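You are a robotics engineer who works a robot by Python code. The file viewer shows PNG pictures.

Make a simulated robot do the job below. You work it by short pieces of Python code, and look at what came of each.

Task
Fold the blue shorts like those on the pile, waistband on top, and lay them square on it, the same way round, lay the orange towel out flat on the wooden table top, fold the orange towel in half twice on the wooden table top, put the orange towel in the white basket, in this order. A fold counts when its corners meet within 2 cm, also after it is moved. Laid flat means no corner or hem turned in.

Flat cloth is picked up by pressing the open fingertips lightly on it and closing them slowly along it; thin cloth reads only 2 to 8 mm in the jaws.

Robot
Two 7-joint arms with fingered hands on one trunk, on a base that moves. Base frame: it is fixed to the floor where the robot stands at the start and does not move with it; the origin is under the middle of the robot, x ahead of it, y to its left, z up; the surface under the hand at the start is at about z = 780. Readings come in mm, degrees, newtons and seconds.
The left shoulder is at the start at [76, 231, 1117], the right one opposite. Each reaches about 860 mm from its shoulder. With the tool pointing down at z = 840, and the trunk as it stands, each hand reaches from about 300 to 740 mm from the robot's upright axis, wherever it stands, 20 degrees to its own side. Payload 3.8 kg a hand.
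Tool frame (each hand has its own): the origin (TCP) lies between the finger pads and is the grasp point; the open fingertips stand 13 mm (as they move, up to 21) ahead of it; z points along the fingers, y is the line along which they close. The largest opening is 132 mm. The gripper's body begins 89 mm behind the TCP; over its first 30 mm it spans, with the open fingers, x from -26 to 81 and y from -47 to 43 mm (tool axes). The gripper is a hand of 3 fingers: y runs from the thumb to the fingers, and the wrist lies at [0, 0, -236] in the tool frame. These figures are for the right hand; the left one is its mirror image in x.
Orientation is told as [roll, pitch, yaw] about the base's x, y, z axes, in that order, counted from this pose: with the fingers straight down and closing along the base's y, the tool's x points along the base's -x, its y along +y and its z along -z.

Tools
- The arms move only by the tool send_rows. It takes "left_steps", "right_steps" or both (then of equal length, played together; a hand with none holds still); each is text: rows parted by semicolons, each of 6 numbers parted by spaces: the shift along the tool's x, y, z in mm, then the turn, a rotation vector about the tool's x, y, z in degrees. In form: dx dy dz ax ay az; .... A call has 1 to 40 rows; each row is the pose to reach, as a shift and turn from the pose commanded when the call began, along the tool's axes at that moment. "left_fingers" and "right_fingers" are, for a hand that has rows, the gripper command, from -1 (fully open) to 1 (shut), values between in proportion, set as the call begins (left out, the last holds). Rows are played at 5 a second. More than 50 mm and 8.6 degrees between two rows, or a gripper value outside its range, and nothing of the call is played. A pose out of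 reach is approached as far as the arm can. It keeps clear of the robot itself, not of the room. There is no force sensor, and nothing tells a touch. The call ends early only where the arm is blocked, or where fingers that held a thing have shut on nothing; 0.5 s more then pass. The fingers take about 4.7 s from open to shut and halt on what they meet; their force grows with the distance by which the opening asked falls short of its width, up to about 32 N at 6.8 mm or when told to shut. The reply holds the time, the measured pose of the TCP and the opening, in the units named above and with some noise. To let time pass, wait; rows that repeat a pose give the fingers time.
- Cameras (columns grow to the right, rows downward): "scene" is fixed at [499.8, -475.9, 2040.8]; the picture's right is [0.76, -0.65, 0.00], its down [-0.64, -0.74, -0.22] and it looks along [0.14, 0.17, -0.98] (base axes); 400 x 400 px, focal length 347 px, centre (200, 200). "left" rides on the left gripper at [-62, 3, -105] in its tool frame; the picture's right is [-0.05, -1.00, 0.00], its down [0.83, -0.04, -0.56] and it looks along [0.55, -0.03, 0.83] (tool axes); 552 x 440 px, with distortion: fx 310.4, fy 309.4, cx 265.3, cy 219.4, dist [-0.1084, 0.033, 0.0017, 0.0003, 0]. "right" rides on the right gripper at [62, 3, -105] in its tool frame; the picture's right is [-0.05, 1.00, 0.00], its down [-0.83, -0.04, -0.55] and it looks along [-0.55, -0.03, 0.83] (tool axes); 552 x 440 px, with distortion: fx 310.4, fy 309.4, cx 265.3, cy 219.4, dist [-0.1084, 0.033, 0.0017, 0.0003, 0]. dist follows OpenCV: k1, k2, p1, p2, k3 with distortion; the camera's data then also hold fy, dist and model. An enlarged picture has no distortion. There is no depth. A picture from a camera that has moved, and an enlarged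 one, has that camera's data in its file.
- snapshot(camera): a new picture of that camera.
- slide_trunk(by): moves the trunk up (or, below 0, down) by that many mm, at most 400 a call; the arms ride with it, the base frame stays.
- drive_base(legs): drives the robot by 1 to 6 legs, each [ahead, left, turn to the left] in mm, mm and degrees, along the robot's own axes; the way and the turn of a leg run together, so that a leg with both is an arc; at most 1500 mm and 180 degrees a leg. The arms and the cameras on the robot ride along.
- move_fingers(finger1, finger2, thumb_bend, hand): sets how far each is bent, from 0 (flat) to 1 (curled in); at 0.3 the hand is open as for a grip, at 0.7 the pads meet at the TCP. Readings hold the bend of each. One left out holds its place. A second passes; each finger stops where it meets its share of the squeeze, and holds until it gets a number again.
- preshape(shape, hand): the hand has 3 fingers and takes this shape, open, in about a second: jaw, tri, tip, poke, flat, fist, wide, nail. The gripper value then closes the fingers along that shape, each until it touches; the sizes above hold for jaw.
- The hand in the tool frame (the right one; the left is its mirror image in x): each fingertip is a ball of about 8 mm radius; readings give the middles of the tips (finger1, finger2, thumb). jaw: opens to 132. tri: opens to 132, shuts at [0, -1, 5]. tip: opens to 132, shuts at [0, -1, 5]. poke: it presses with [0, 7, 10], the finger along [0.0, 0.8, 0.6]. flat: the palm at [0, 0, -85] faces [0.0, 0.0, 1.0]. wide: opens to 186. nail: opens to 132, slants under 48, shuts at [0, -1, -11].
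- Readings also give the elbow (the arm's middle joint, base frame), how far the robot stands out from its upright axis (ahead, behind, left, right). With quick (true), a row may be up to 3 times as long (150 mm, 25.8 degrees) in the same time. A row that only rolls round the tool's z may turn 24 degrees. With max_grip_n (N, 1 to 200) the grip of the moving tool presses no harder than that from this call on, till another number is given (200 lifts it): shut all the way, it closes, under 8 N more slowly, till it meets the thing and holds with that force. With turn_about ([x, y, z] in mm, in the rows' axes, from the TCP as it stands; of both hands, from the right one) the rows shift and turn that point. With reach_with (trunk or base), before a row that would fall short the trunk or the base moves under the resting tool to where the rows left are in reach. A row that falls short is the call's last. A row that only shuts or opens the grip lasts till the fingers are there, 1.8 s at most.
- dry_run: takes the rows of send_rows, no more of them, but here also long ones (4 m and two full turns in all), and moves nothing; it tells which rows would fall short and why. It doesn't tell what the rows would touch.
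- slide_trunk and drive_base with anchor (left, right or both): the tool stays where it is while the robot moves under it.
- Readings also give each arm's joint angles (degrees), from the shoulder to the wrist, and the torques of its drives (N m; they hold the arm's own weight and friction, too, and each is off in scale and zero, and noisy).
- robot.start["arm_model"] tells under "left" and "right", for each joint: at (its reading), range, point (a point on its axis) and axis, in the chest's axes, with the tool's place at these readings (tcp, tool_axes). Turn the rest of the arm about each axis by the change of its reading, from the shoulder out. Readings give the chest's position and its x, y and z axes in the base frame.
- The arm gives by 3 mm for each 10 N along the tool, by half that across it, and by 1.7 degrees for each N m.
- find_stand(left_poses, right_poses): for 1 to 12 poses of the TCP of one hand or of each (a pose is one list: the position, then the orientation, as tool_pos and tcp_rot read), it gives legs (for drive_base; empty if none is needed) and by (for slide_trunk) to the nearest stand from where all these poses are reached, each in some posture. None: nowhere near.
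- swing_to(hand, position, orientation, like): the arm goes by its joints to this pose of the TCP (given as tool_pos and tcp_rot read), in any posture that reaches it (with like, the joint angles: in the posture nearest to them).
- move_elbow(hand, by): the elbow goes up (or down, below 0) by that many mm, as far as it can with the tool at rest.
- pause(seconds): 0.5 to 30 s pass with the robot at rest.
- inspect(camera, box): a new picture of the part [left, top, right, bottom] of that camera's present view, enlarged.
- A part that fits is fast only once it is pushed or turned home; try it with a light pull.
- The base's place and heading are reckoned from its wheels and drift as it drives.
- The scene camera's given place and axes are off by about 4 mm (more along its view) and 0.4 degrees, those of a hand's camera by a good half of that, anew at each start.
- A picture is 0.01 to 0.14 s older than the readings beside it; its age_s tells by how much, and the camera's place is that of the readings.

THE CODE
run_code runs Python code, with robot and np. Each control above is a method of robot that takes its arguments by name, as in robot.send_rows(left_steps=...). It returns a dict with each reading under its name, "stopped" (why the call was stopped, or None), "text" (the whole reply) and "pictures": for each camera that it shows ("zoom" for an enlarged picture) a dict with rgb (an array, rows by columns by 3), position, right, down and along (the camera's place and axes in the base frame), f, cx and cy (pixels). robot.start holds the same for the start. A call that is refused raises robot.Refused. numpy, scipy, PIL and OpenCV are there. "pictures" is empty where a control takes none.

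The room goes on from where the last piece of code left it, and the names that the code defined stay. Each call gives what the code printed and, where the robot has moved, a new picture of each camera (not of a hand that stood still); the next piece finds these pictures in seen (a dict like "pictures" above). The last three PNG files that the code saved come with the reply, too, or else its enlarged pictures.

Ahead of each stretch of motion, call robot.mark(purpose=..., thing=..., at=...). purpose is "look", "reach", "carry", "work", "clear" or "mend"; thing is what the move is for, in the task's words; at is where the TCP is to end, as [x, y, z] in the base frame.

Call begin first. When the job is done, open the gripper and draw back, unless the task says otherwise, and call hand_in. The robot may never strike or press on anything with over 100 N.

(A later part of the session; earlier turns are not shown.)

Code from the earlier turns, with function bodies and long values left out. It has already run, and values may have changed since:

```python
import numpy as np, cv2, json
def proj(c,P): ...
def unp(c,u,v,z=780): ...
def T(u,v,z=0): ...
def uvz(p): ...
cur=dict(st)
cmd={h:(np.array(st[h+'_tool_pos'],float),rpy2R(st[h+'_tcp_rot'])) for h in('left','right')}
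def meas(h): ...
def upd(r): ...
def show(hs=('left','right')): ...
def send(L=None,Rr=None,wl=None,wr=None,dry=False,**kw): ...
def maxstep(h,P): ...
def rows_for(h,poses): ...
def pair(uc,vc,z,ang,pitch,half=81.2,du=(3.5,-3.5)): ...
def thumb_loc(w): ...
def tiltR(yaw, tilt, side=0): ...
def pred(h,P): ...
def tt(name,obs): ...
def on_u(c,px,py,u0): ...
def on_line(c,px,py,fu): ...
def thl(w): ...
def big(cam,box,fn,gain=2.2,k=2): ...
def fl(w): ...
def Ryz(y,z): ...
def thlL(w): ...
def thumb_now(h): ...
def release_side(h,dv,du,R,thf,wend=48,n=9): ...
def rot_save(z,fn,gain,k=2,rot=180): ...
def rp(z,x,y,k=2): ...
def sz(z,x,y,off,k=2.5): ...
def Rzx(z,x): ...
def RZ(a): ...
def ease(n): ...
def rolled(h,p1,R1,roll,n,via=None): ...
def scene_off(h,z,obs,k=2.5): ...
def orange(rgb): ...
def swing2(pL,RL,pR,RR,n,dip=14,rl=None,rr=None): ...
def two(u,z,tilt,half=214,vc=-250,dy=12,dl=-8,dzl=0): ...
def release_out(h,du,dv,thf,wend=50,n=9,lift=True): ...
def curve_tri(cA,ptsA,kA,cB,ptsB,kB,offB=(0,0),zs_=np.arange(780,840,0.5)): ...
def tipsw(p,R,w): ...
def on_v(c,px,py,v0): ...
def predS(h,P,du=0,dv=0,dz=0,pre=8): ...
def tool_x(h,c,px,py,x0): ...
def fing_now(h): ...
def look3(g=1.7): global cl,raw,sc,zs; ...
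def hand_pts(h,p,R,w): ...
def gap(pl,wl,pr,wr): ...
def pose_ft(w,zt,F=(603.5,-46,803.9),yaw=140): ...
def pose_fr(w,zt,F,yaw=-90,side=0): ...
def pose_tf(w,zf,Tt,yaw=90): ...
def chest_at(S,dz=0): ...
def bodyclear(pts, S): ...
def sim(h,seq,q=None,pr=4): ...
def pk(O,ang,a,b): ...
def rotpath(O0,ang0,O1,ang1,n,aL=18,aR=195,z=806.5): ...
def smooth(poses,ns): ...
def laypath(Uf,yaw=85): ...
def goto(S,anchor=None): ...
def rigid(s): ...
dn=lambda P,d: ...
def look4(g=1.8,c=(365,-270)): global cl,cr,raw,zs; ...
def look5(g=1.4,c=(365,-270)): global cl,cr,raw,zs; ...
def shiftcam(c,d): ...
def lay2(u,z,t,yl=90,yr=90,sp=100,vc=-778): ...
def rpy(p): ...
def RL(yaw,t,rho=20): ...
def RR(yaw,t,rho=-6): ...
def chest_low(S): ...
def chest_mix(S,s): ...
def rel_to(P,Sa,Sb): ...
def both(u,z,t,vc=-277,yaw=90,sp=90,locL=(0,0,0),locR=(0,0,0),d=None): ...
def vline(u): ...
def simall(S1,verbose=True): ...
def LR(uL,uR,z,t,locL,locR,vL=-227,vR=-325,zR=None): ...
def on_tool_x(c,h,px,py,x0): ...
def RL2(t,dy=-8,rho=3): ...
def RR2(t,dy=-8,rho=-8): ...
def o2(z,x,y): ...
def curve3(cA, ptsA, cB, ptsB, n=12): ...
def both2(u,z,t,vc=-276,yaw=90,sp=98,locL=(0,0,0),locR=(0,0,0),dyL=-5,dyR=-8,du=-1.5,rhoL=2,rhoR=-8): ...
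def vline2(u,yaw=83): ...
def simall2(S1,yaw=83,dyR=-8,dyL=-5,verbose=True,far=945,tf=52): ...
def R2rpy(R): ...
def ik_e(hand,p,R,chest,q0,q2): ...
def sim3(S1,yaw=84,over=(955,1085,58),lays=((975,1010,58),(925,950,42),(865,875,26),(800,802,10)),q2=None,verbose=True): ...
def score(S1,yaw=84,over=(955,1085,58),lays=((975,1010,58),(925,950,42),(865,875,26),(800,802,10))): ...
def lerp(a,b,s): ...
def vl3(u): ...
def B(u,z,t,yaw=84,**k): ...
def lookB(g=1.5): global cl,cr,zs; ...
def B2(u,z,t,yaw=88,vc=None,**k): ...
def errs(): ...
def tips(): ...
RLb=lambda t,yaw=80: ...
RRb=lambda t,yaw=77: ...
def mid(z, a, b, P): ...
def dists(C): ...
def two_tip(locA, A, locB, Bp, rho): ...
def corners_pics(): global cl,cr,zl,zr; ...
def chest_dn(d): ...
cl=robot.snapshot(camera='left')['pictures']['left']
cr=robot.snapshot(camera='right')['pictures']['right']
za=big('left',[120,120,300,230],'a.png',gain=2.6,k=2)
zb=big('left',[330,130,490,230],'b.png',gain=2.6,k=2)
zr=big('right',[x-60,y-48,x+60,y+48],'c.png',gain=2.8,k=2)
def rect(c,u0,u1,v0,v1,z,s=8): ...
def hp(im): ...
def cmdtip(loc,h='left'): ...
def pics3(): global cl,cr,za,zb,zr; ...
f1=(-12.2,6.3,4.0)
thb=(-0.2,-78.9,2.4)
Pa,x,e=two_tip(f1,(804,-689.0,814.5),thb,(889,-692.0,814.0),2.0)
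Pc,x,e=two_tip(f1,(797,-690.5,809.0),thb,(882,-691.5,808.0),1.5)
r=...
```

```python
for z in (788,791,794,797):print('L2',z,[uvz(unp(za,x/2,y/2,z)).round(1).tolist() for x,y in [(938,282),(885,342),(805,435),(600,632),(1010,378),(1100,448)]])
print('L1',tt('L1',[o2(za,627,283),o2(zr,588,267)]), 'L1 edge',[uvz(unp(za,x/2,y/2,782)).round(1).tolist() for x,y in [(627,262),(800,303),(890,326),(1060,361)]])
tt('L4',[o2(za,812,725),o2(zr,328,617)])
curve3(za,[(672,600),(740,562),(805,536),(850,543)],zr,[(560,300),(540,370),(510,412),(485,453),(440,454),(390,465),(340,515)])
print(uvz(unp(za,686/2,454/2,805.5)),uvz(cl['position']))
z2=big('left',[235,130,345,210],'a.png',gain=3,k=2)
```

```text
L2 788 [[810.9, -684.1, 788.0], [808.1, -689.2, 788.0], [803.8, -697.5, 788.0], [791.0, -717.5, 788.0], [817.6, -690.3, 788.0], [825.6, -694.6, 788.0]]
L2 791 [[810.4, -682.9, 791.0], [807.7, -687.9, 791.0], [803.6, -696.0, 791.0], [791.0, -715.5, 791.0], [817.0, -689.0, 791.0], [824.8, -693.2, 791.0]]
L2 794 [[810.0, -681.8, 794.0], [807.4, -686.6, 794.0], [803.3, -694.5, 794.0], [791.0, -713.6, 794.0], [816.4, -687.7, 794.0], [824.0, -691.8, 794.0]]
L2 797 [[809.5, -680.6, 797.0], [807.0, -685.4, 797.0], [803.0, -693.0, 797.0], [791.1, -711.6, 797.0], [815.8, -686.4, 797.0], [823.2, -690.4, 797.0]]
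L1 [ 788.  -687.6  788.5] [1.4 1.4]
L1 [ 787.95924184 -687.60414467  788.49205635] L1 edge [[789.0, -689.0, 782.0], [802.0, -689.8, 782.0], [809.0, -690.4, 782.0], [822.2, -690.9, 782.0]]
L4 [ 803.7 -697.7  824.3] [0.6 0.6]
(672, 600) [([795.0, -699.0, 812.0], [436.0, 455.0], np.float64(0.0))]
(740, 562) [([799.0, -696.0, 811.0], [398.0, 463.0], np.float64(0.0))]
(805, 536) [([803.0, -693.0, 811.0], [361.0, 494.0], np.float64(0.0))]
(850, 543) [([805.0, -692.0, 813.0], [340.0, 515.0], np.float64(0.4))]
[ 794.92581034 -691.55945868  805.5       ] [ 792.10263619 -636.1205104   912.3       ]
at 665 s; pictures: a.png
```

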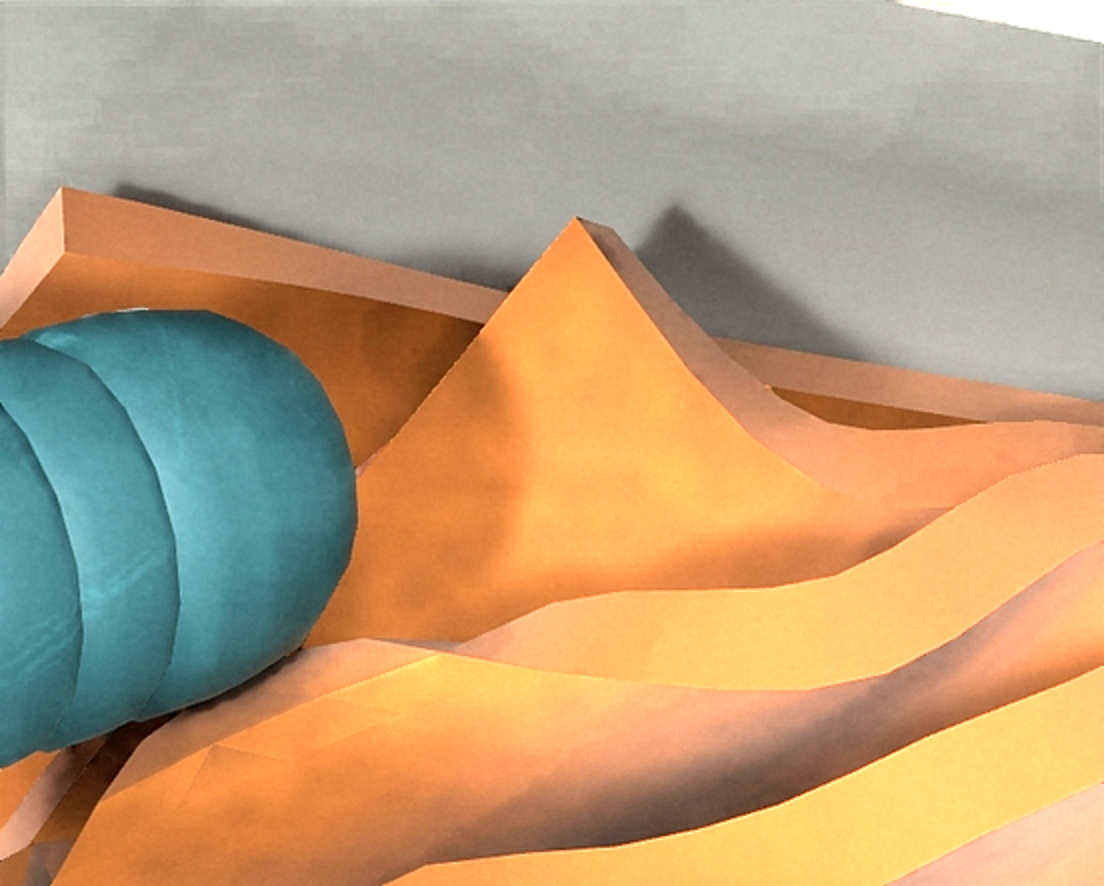

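```python
cmd['left']=meas('left');EL=np.zeros(3)
print(cmdtip(f1),cmdtip(thb))
Pa,x,e=two_tip(f1,(798,-688.6,809.0),thb,(884,-691.0,809.0),1.5);print(x,e)
Pb,x,e=two_tip(f1,(804.5,-687.3,810.3),thb,(890.5,-691.5,809.5),1.8);print(x,e)
Pc,x,e=two_tip(f1,(811,-686.4,809.5),thb,(897,-692.0,808.5),2.0);print(x,e)
r=robot.dry_run(left_steps=rows_for('left',[Pa,Pb,Pc]));print(r['text'].split('\n')[0][:200])
if 'every row is in reach' in r['text']:
    robot.mark(purpose='mend',thing='orange towel',at=Pc[0].round().tolist())
    r=send(L=[Pa,Pb,Pc]);show(('left',));tips();print(cur['left_bend'])
    pics3()
```

```text
[ 794.98383934 -689.20598487  805.4270813 ] [ 881.0202184 -690.707541   806.4695813]
[96.38623656 -1.28663553] [ 2.23053151e-02 -6.22475557e-04  2.84217094e-12]
[95.18232938 -1.86622414] [-0.05035544  0.00245922  0.0004685 ]
[94.24815283 -2.02798283] [-0.13185022  0.00858549  0.001533  ]
every row is in reach
t 665.7 stopped None base [161.3, -447.2, -31.2] chest [197.2, -469.3, 1055.7]
left uvz [ 817.3 -697.6  813.8] err [-1.   0.4  0.1] 0.1 w 71.0 q [111.0, 11.0, -29.0, 25.0, 46.0, -98.0, -121.0] elb [ 634. -460. 1027.]
   tips [[-12.3, 6.3, 3.9], [12.4, 73.9, 5.3], [-0.2, -78.9, 2.4]] tq [19.32, 2.89, 1.95, 4.8, -0.09, 0.09, 0.07]
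left [[810.0, -685.9, 809.7], [744.5, -715.7, 811.5], [895.9, -691.5, 808.6]]
right [[739.4, -810.6, 819.4], [744.4, -786.1, 821.7], [808.9, -814.0, 828.3]]
[0.71, 0.29, 0.29]
at 666 s; pictures: scene, left, a.png, b.png, c.png
```

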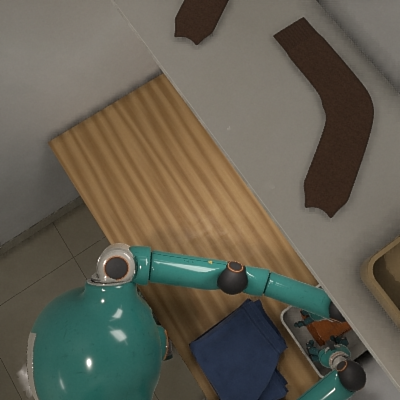

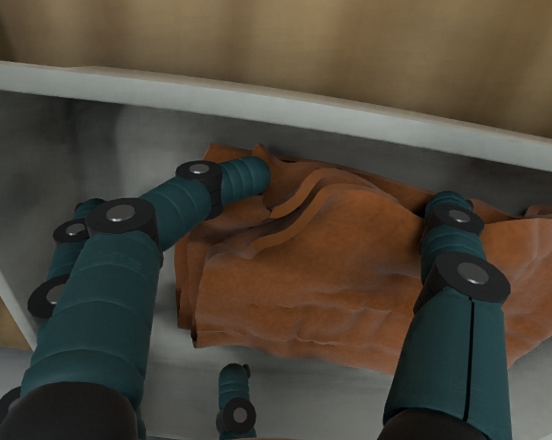

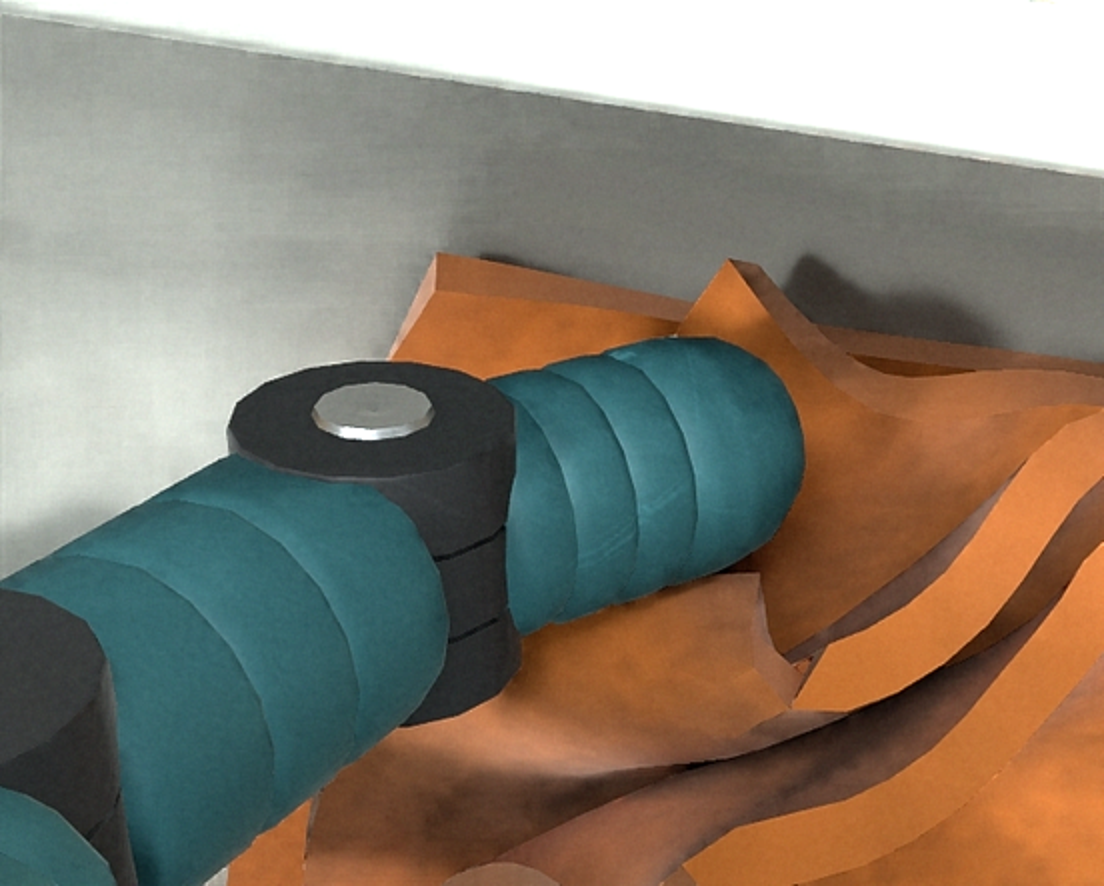

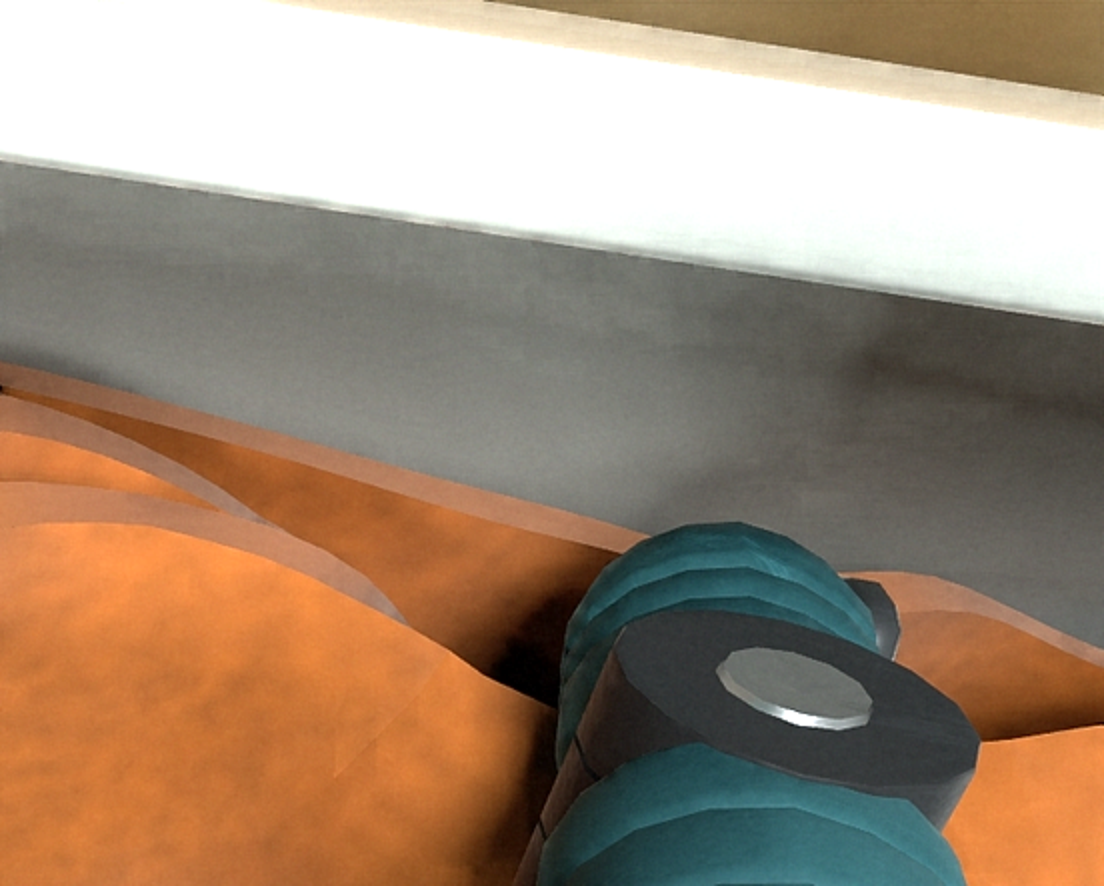

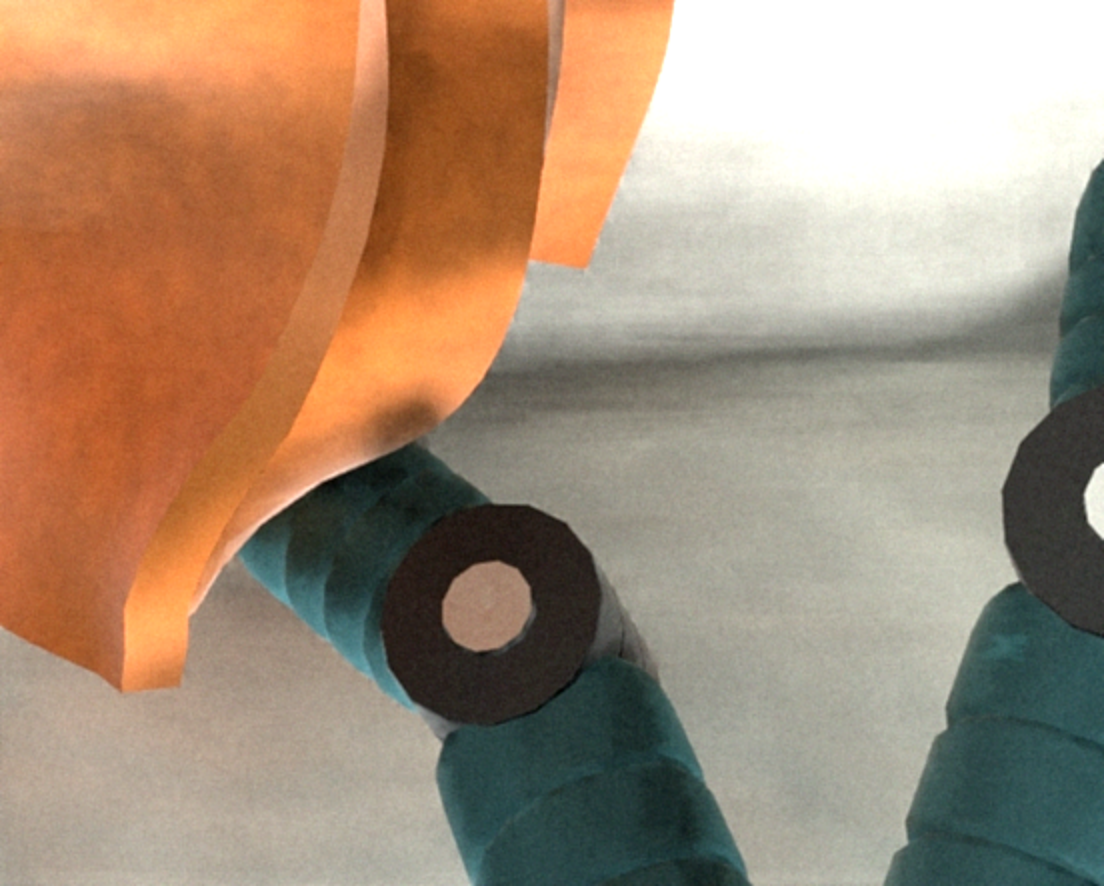

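```python
for z in (791,794,797):print('L2',z,[uvz(unp(za,x/2,y/2,z)).round(1).tolist() for x,y in [(730,260),(678,335),(790,338),(850,395)]])
print('ball',uvz(unp(za,686/2,454/2,809.7)))
print('L1 edge',[uvz(unp(za,x/2,y/2,782)).round(1).tolist() for x,y in [(437,253),(690,302),(850,331)]])
print('L1 edge top',[uvz(unp(zb,x/2,y/2,786.5)).round(1).tolist() for x,y in [(200,440),(400,495),(615,553)]])
for z in (790,795,800):print('L2/4 edge',z,[uvz(unp(zb,x/2,y/2,z)).round(1).tolist() for x,y in [(270,522),(405,622),(485,675),(555,708)]])
print('thumb',uvz(unp(zb,725/2,640/2,808.6)))
```

```text
L2 791 [[811.0, -682.3, 791.0], [807.9, -688.4, 791.0], [816.0, -687.5, 791.0], [820.9, -691.3, 791.0]]
L2 794 [[811.0, -681.1, 794.0], [808.0, -687.1, 794.0], [815.9, -686.2, 794.0], [820.7, -689.9, 794.0]]
L2 797 [[811.1, -679.9, 797.0], [808.1, -685.7, 797.0], [815.8, -684.8, 797.0], [820.5, -688.5, 797.0]]
ball [ 809.85075611 -688.03428343  809.7       ]
L1 edge [[788.9, -688.5, 782.0], [808.3, -689.7, 782.0], [820.7, -690.3, 782.0]]
L1 edge top [[864.8, -692.7, 786.5], [880.7, -695.0, 786.5], [898.3, -697.4, 786.5]]
L2/4 edge 790 [[870.5, -696.8, 790.0], [883.3, -703.6, 790.0], [891.1, -707.3, 790.0], [897.6, -709.4, 790.0]]
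L2/4 edge 795 [[868.2, -694.2, 795.0], [880.5, -700.7, 795.0], [888.0, -704.3, 795.0], [894.2, -706.3, 795.0]]
L2/4 edge 800 [[865.8, -691.6, 800.0], [877.7, -697.9, 800.0], [884.8, -701.3, 800.0], [890.8, -703.3, 800.0]]
thumb [ 893.22631336 -691.30143132  808.6       ]
at 666 s; pictures: none, as the robot has not moved
```

```python
Pa,x,e=two_tip(f1,(812,-686.6,805.0),thb,(898,-693.0,803.0),2.0);print(x,e)
Pb,x,e=two_tip(f1,(812,-686.6,800.0),thb,(898,-694.2,797.0),2.0);print(x,e)
Pc,x,e=two_tip(f1,(811.5,-686.2,795.5),thb,(897.5,-694.0,792.0),2.0);print(x,e)
Pd,x,e=two_tip(f1,(811,-685.6,791.7),thb,(897,-693.4,787.7),2.0);print(x,e)
r=robot.dry_run(left_steps=rows_for('left',[Pa,Pb,Pc,Pd]));print(r['text'].split('\n')[0][:200])
if 'every row is in reach' in r['text']:
    robot.mark(purpose='mend',thing='orange towel',at=Pd[0].round().tolist())
    r=send(L=[Pa,Pb,Pc,Pd]);show(('left',));tips();print(cmdtip(f1),cmdtip(thb))
    pics3()
```

```text
[93.71937203 -2.69821942] [-0.20458257  0.01522476  0.00475742]
[92.92785595 -3.36626541] [-0.32998576  0.02916153  0.01151126]
[92.79741528 -3.70037217] [-0.36629581  0.03322216  0.0149076 ]
[92.79943131 -4.03473826] [-0.38778472  0.03517117  0.01803712]
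every row is in reach
t 666.9 stopped None base [161.3, -447.1, -31.2] chest [196.1, -468.8, 1056.0]
left uvz [ 817.8 -698.3  800.9] err [-0.4 -1.   5.2] 1.4 w 71.9 q [113.0, 9.0, -29.0, 17.0, 46.0, -94.0, -126.0] elb [ 625. -470. 1036.]
   tips [[-11.9, 6.0, 3.9], [12.4, 73.9, 5.3], [0.2, -80.3, 2.4]] tq [14.14, 2.91, 0.79, 3.26, 0.01, 0.1, 0.05]
left [[811.0, -686.9, 796.8], [744.5, -714.5, 799.6], [897.8, -694.7, 794.7]]
right [[738.2, -810.5, 819.5], [743.2, -786.1, 821.8], [807.7, -813.9, 828.4]]
[ 811.  -685.6  791.7] [ 896.61221528 -693.36482883  787.71803712]
at 667 s; pictures: scene, left, a.png, b.png, c.png
```

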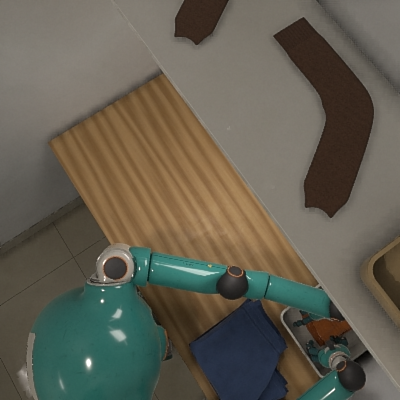

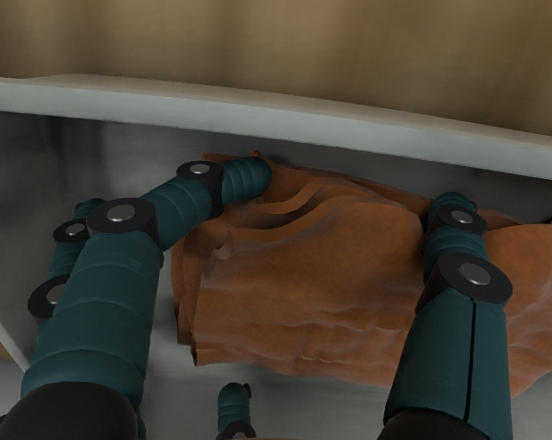

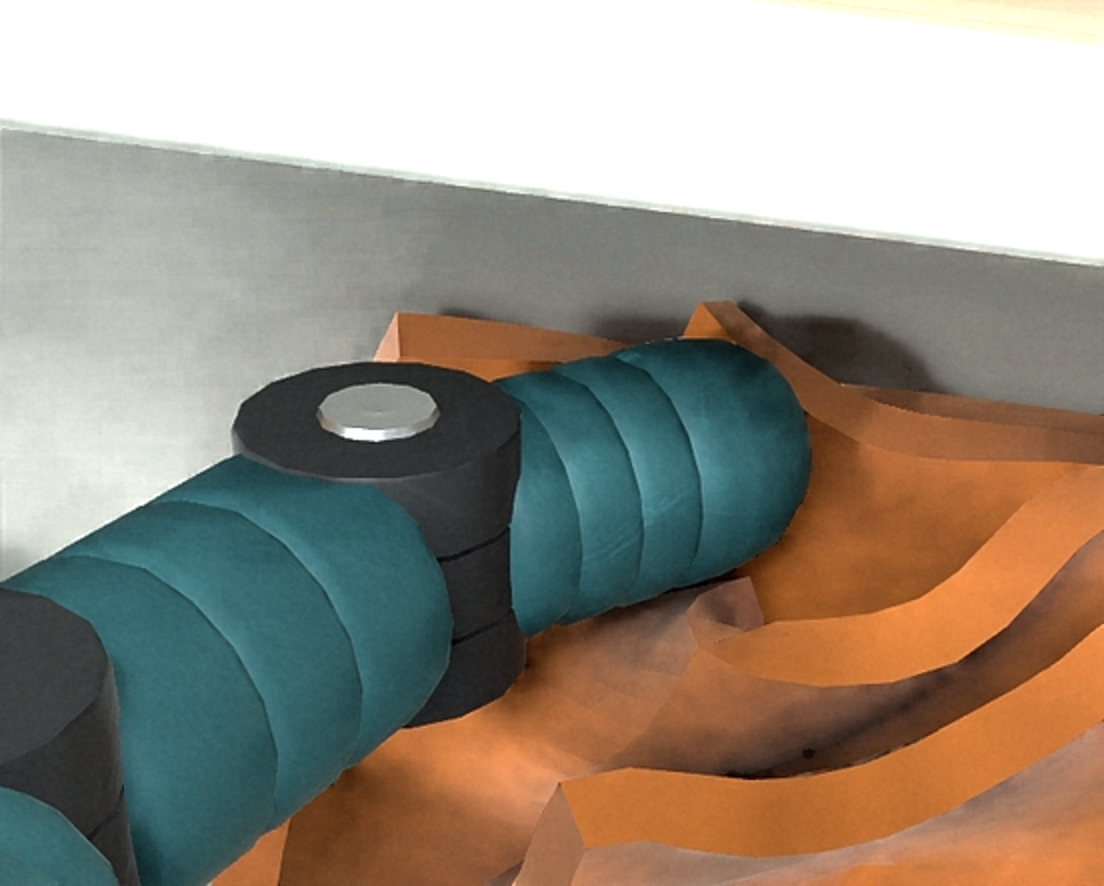

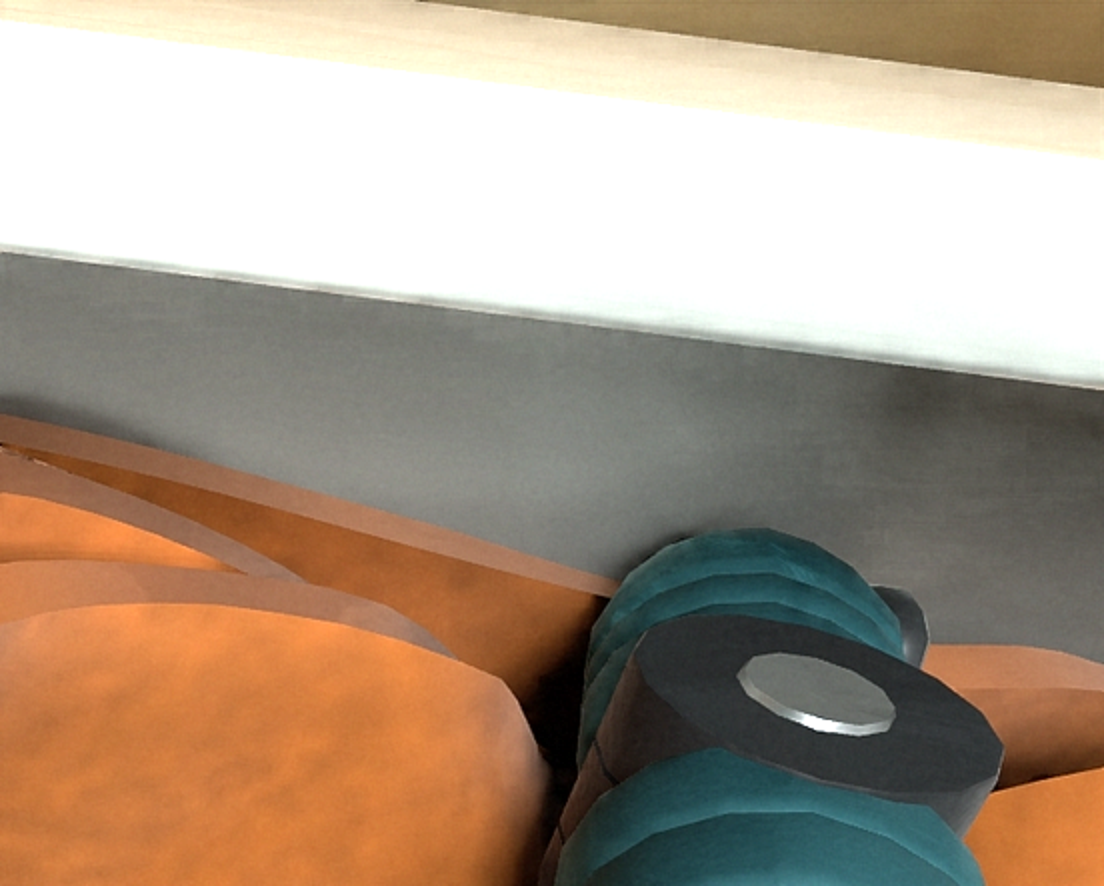

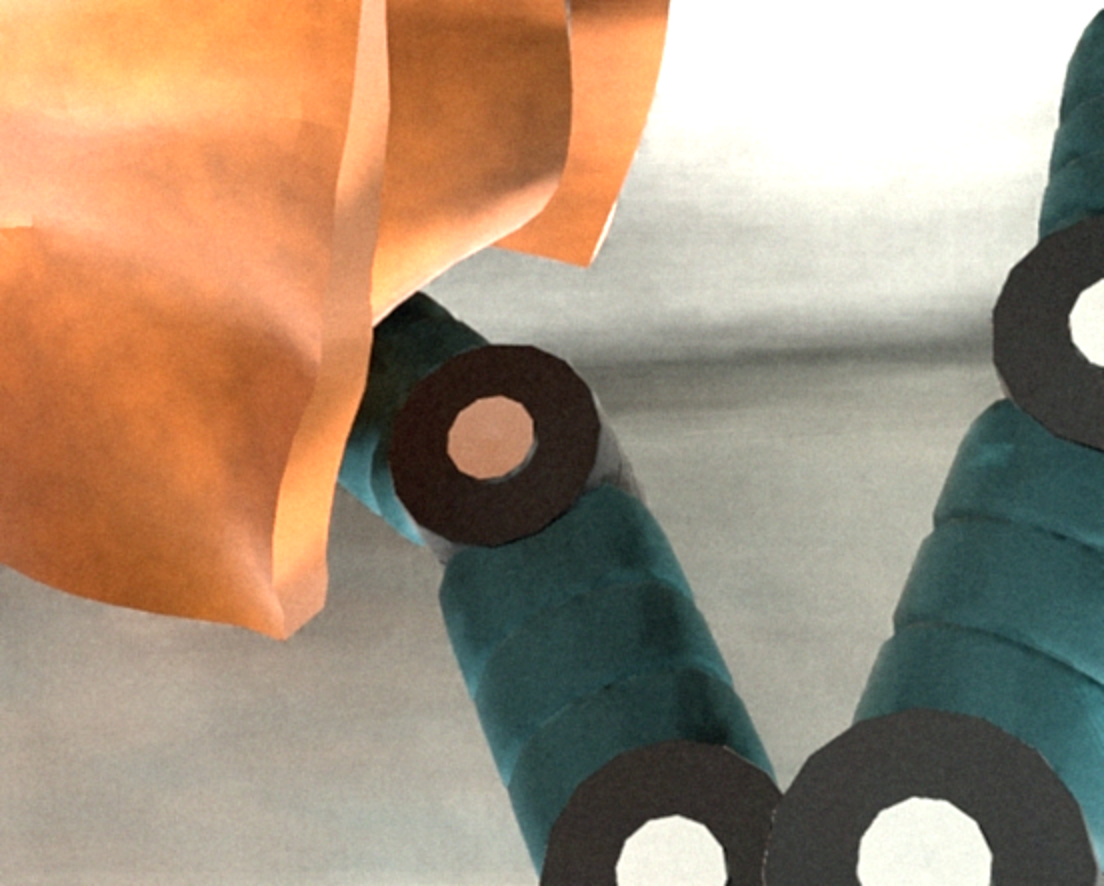

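```python
Pd,x,e=two_tip(f1,(811,-685.6,790.3),thb,(897,-693.4,787.9),2.0);print(x,e)
robot.mark(purpose='mend',thing='orange towel',at=Pd[0].round().tolist())
r=send(L=[Pd]);show(('left',));tips();print(cmdtip(f1),cmdtip(thb))
```

```text
[92.79392508 -2.96425157] [-0.32906739  0.02984567  0.00918262]
t 667.4 stopped None base [161.4, -447.1, -31.2] chest [196.1, -468.9, 1056.0]
left uvz [ 819.  -698.9  800.2] err [ 0.9 -1.6  5.8] 1.0 w 71.8 q [113.0, 9.0, -29.0, 17.0, 46.0, -94.0, -126.0] elb [ 625. -471. 1035.]
   tips [[-11.9, 6.0, 3.9], [12.4, 73.9, 5.3], [0.1, -79.6, 1.2]] tq [14.54, 1.7, 1.58, 3.09, 0.2, 0.23, -0.06]
left [[812.3, -687.4, 796.1], [745.7, -715.1, 797.9], [898.4, -695.1, 796.2]]
right [[738.6, -810.4, 819.9], [743.6, -785.9, 822.2], [808.1, -813.8, 828.8]]
[ 811.  -685.6  790.3] [ 896.67093261 -693.37015433  787.90918262]
at 667 s; pictures: scene
```

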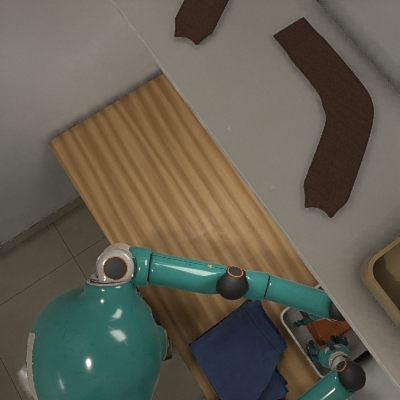

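```python
robot.mark(purpose='mend',thing='orange towel',at=Pd[0].round().tolist())
r=upd(robot.move_fingers(finger1=0.575,hand='left'));print(r['stopped']);show(('left',));tips();print(cur['left_bend'])
pics3()
```

```text
None
t 668.6 stopped None base [161.4, -447.2, -31.2] chest [196.5, -468.9, 1056.0]
left uvz [ 819.1 -698.9  799.7] err [ 1.  -1.5  5.3] 1.3 w 80.1 q [111.0, 10.0, -29.0, 21.0, 45.0, -95.0, -124.0] elb [ 630. -465. 1027.]
   tips [[-12.6, 14.2, 2.5], [12.4, 73.9, 5.3], [-0.1, -79.5, 3.0]] tq [14.5, 2.45, 1.28, 2.7, 0.31, -0.23, -0.01]
left [[804.2, -687.1, 797.1], [745.8, -715.0, 797.1], [898.4, -695.1, 794.3]]
right [[738.9, -810.4, 819.8], [743.9, -786.0, 822.1], [808.4, -813.9, 828.7]]
[0.67, 0.29, 0.28]
at 669 s; pictures: scene, left, a.png, b.png, c.png
```

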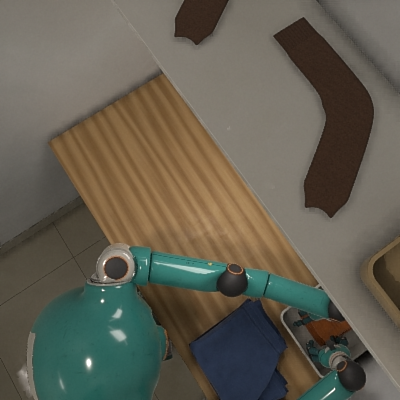

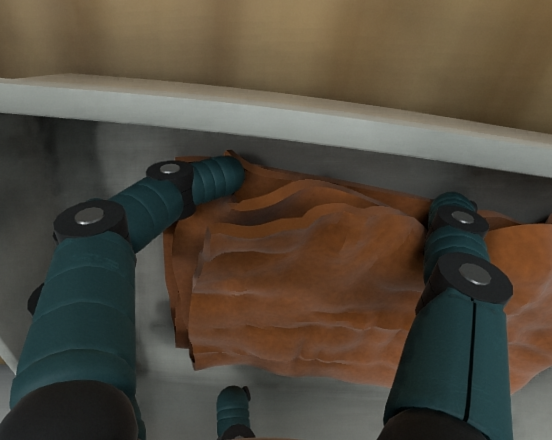

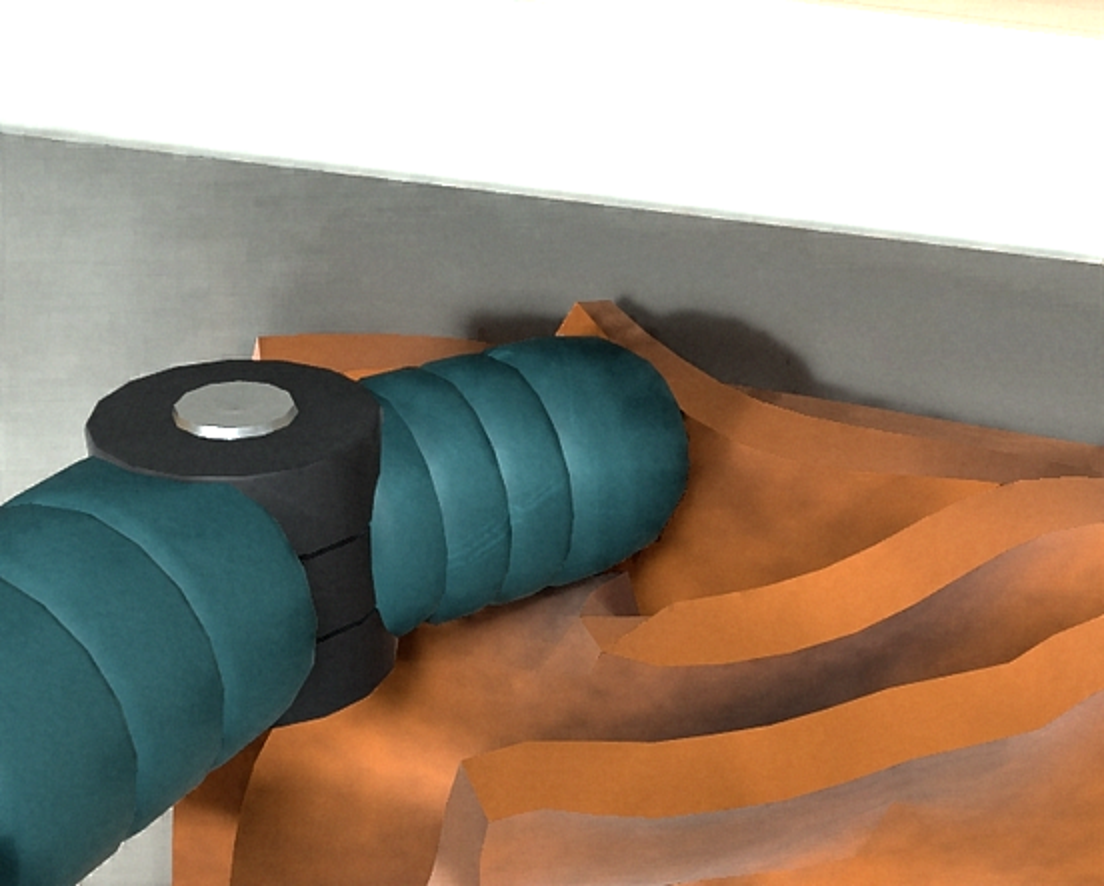

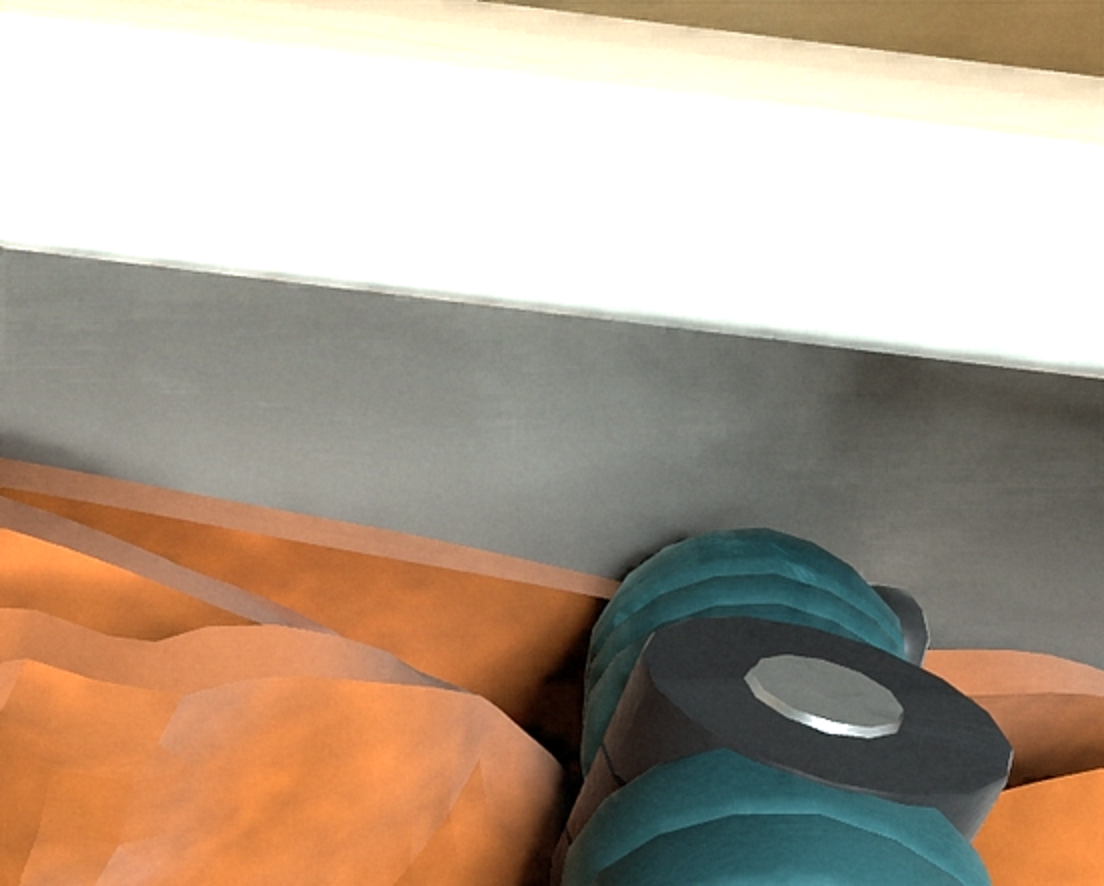

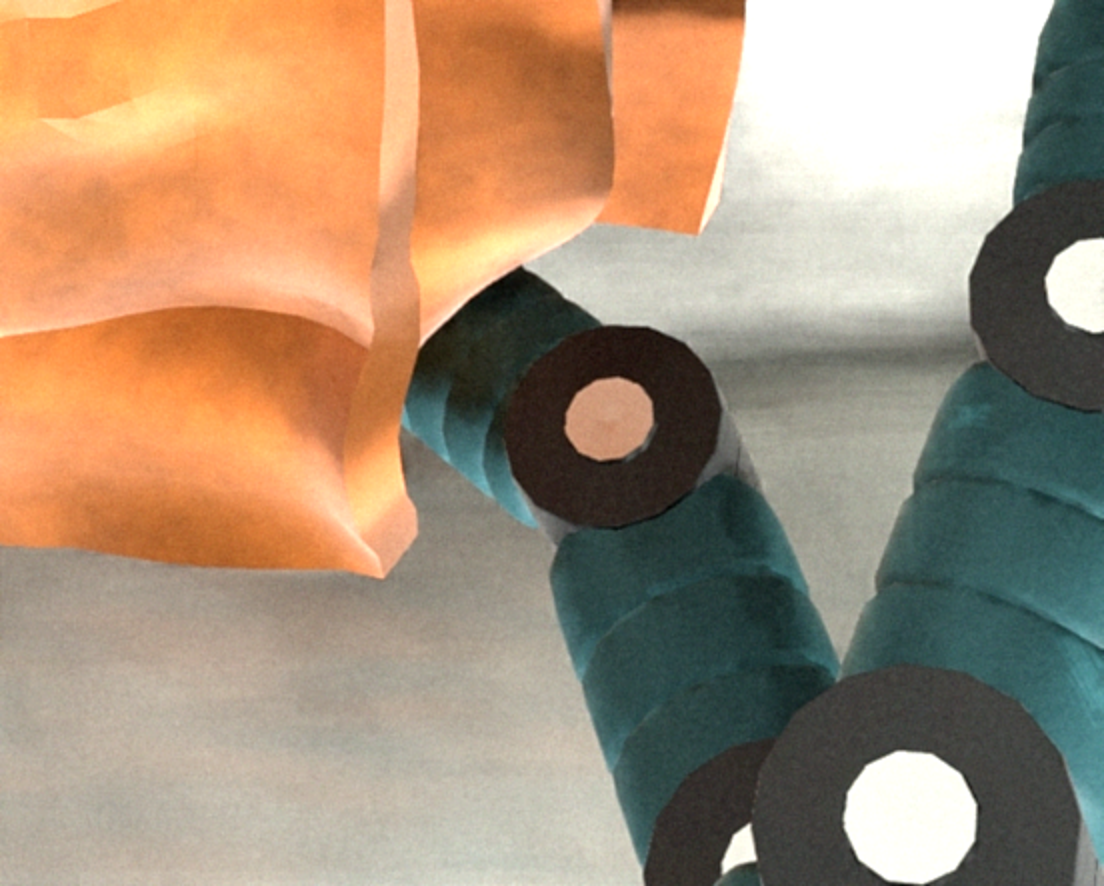

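```python
r=upd(robot.pause(seconds=1.0));show(('left',));tips();print(cur['left_bend'])
pics3()
```

```text
t 669.9 stopped None base [161.4, -447.2, -31.2] chest [196.5, -468.9, 1056.0]
left uvz [ 819.4 -698.7  799.8] err [ 1.3 -1.4  5.4] 1.3 w 90.1 q [111.0, 10.0, -29.0, 21.0, 45.0, -95.0, -124.0] elb [ 630. -465. 1027.]
   tips [[-12.2, 24.4, 3.9], [12.4, 73.9, 5.3], [-0.1, -79.5, 3.0]] tq [14.44, 1.89, 1.81, 3.24, 0.47, -0.36, 0.1]
left [[794.3, -687.8, 796.2], [746.0, -714.7, 797.2], [898.7, -695.1, 794.4]]
right [[738.9, -810.4, 819.7], [743.9, -786.0, 822.0], [808.4, -813.9, 828.6]]
[0.6, 0.29, 0.27]
at 670 s; pictures: scene, left, a.png, b.png, c.png
```

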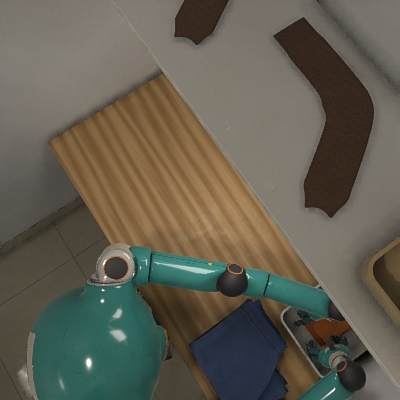

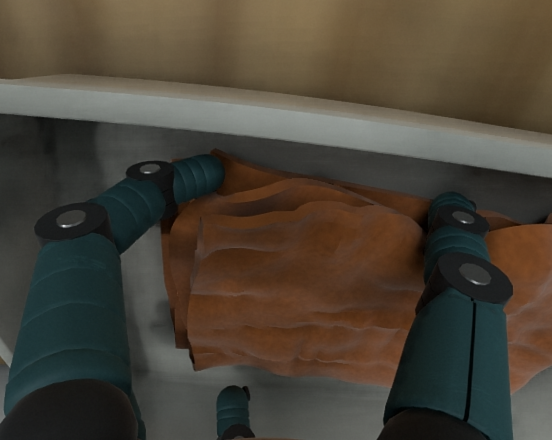

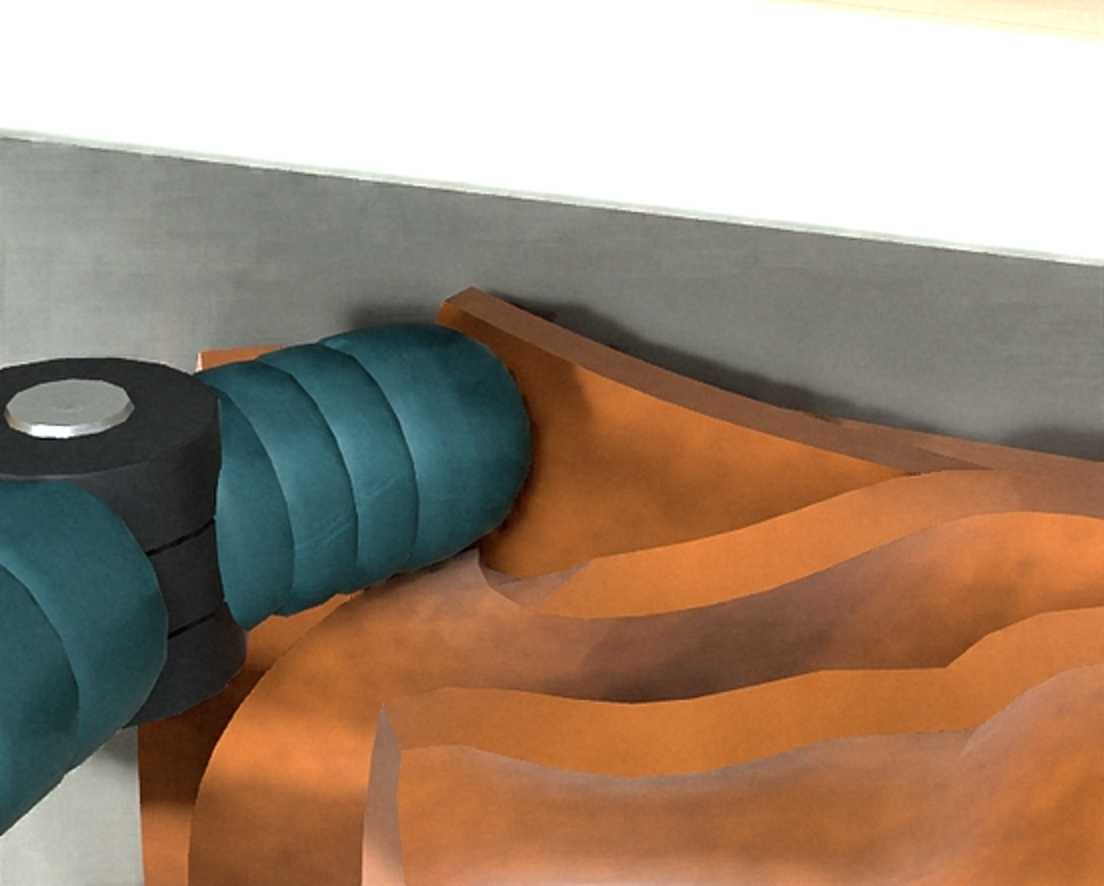

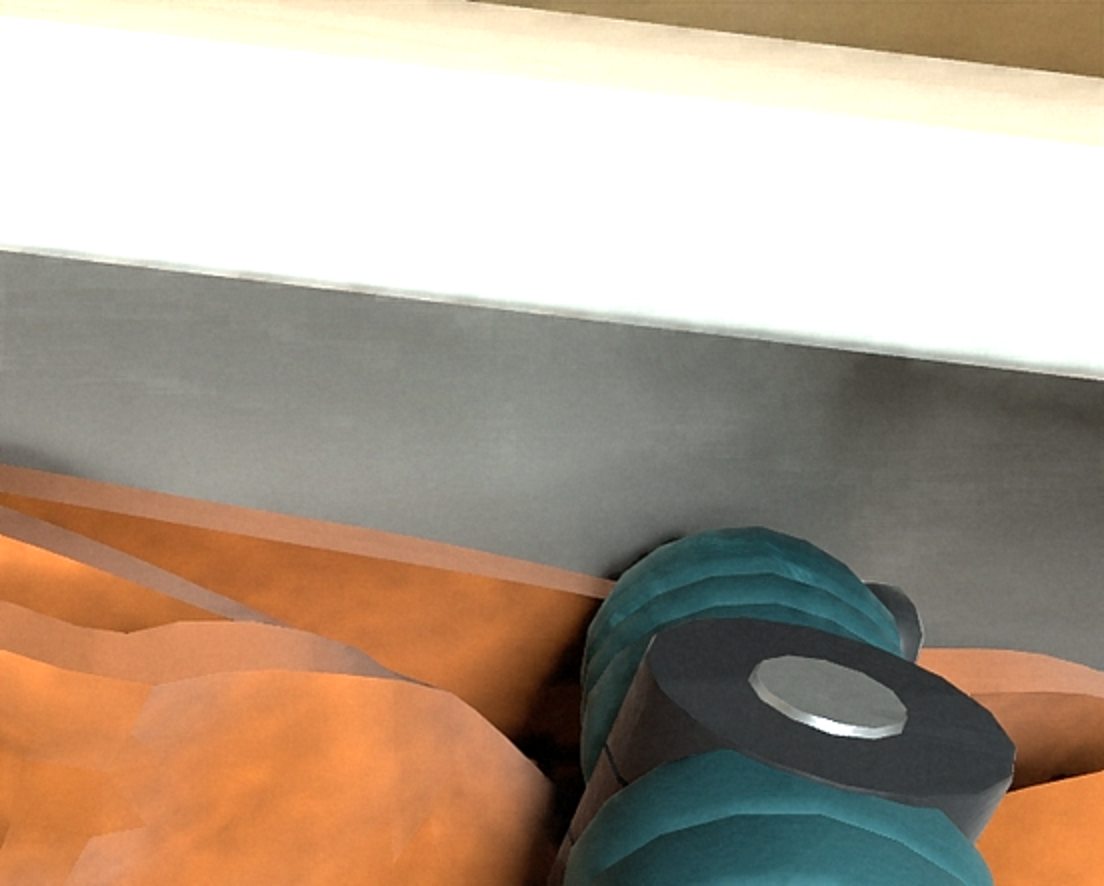

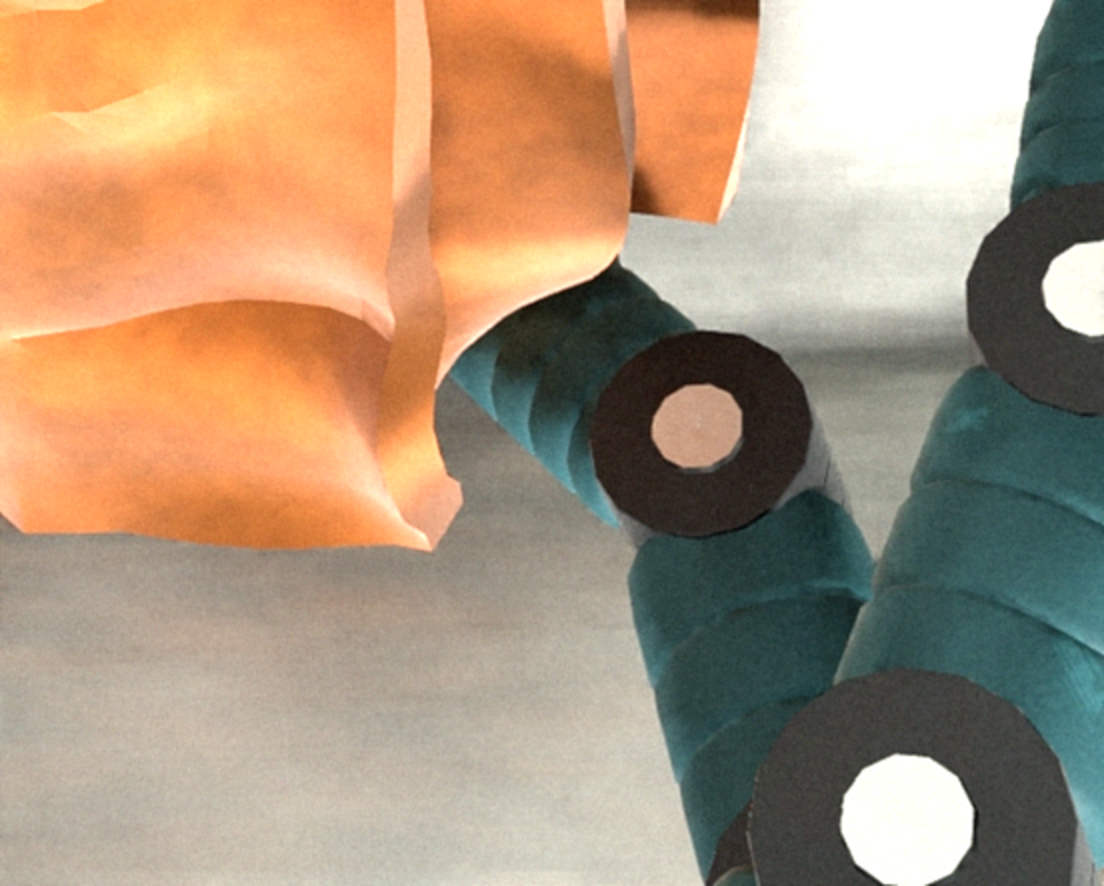

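```python
robot.mark(purpose='mend',thing='orange towel',at=Pd[0].round().tolist())
r=upd(robot.move_fingers(finger1=0.535,hand='left'));print(r['stopped']);show(('left',));tips();print(cur['left_bend'])
def pics3():
    global cl,cr,za,zb,zr
    cl=robot.snapshot(camera='left')['pictures']['left'];cr=robot.snapshot(camera='right')['pictures']['right']
    za=big('left',[120,120,300,230],'a.png',gain=2.6,k=2)
    zb=big('left',[340,130,500,230],'b.png',gain=2.6,k=2)
    x,y=proj(cr,T(785,-688,803));zr=big('right',[x-60,y-48,x+60,y+48],'c.png',gain=2.6,k=2)
pics3()
```

```text
None
t 670.9 stopped None base [161.3, -447.1, -31.2] chest [196.4, -468.9, 1056.0]
left uvz [ 819.3 -698.8  799.2] err [ 1.2 -1.5  4.8] 1.4 w 101.2 q [111.0, 10.0, -29.0, 22.0, 45.0, -95.0, -124.0] elb [ 630. -465. 1026.]
   tips [[-11.4, 34.4, 5.8], [12.4, 73.9, 5.3], [0.3, -79.9, 2.3]] tq [14.57, 2.84, 1.41, 3.66, 0.3, -0.05, 0.07]
left [[784.2, -689.3, 793.9], [746.0, -715.0, 796.4], [899.0, -695.4, 794.7]]
right [[738.8, -810.4, 819.8], [743.8, -786.0, 822.1], [808.3, -813.9, 828.7]]
[0.53, 0.29, 0.27]
at 671 s; pictures: scene, left, a.png, b.png, c.png
```

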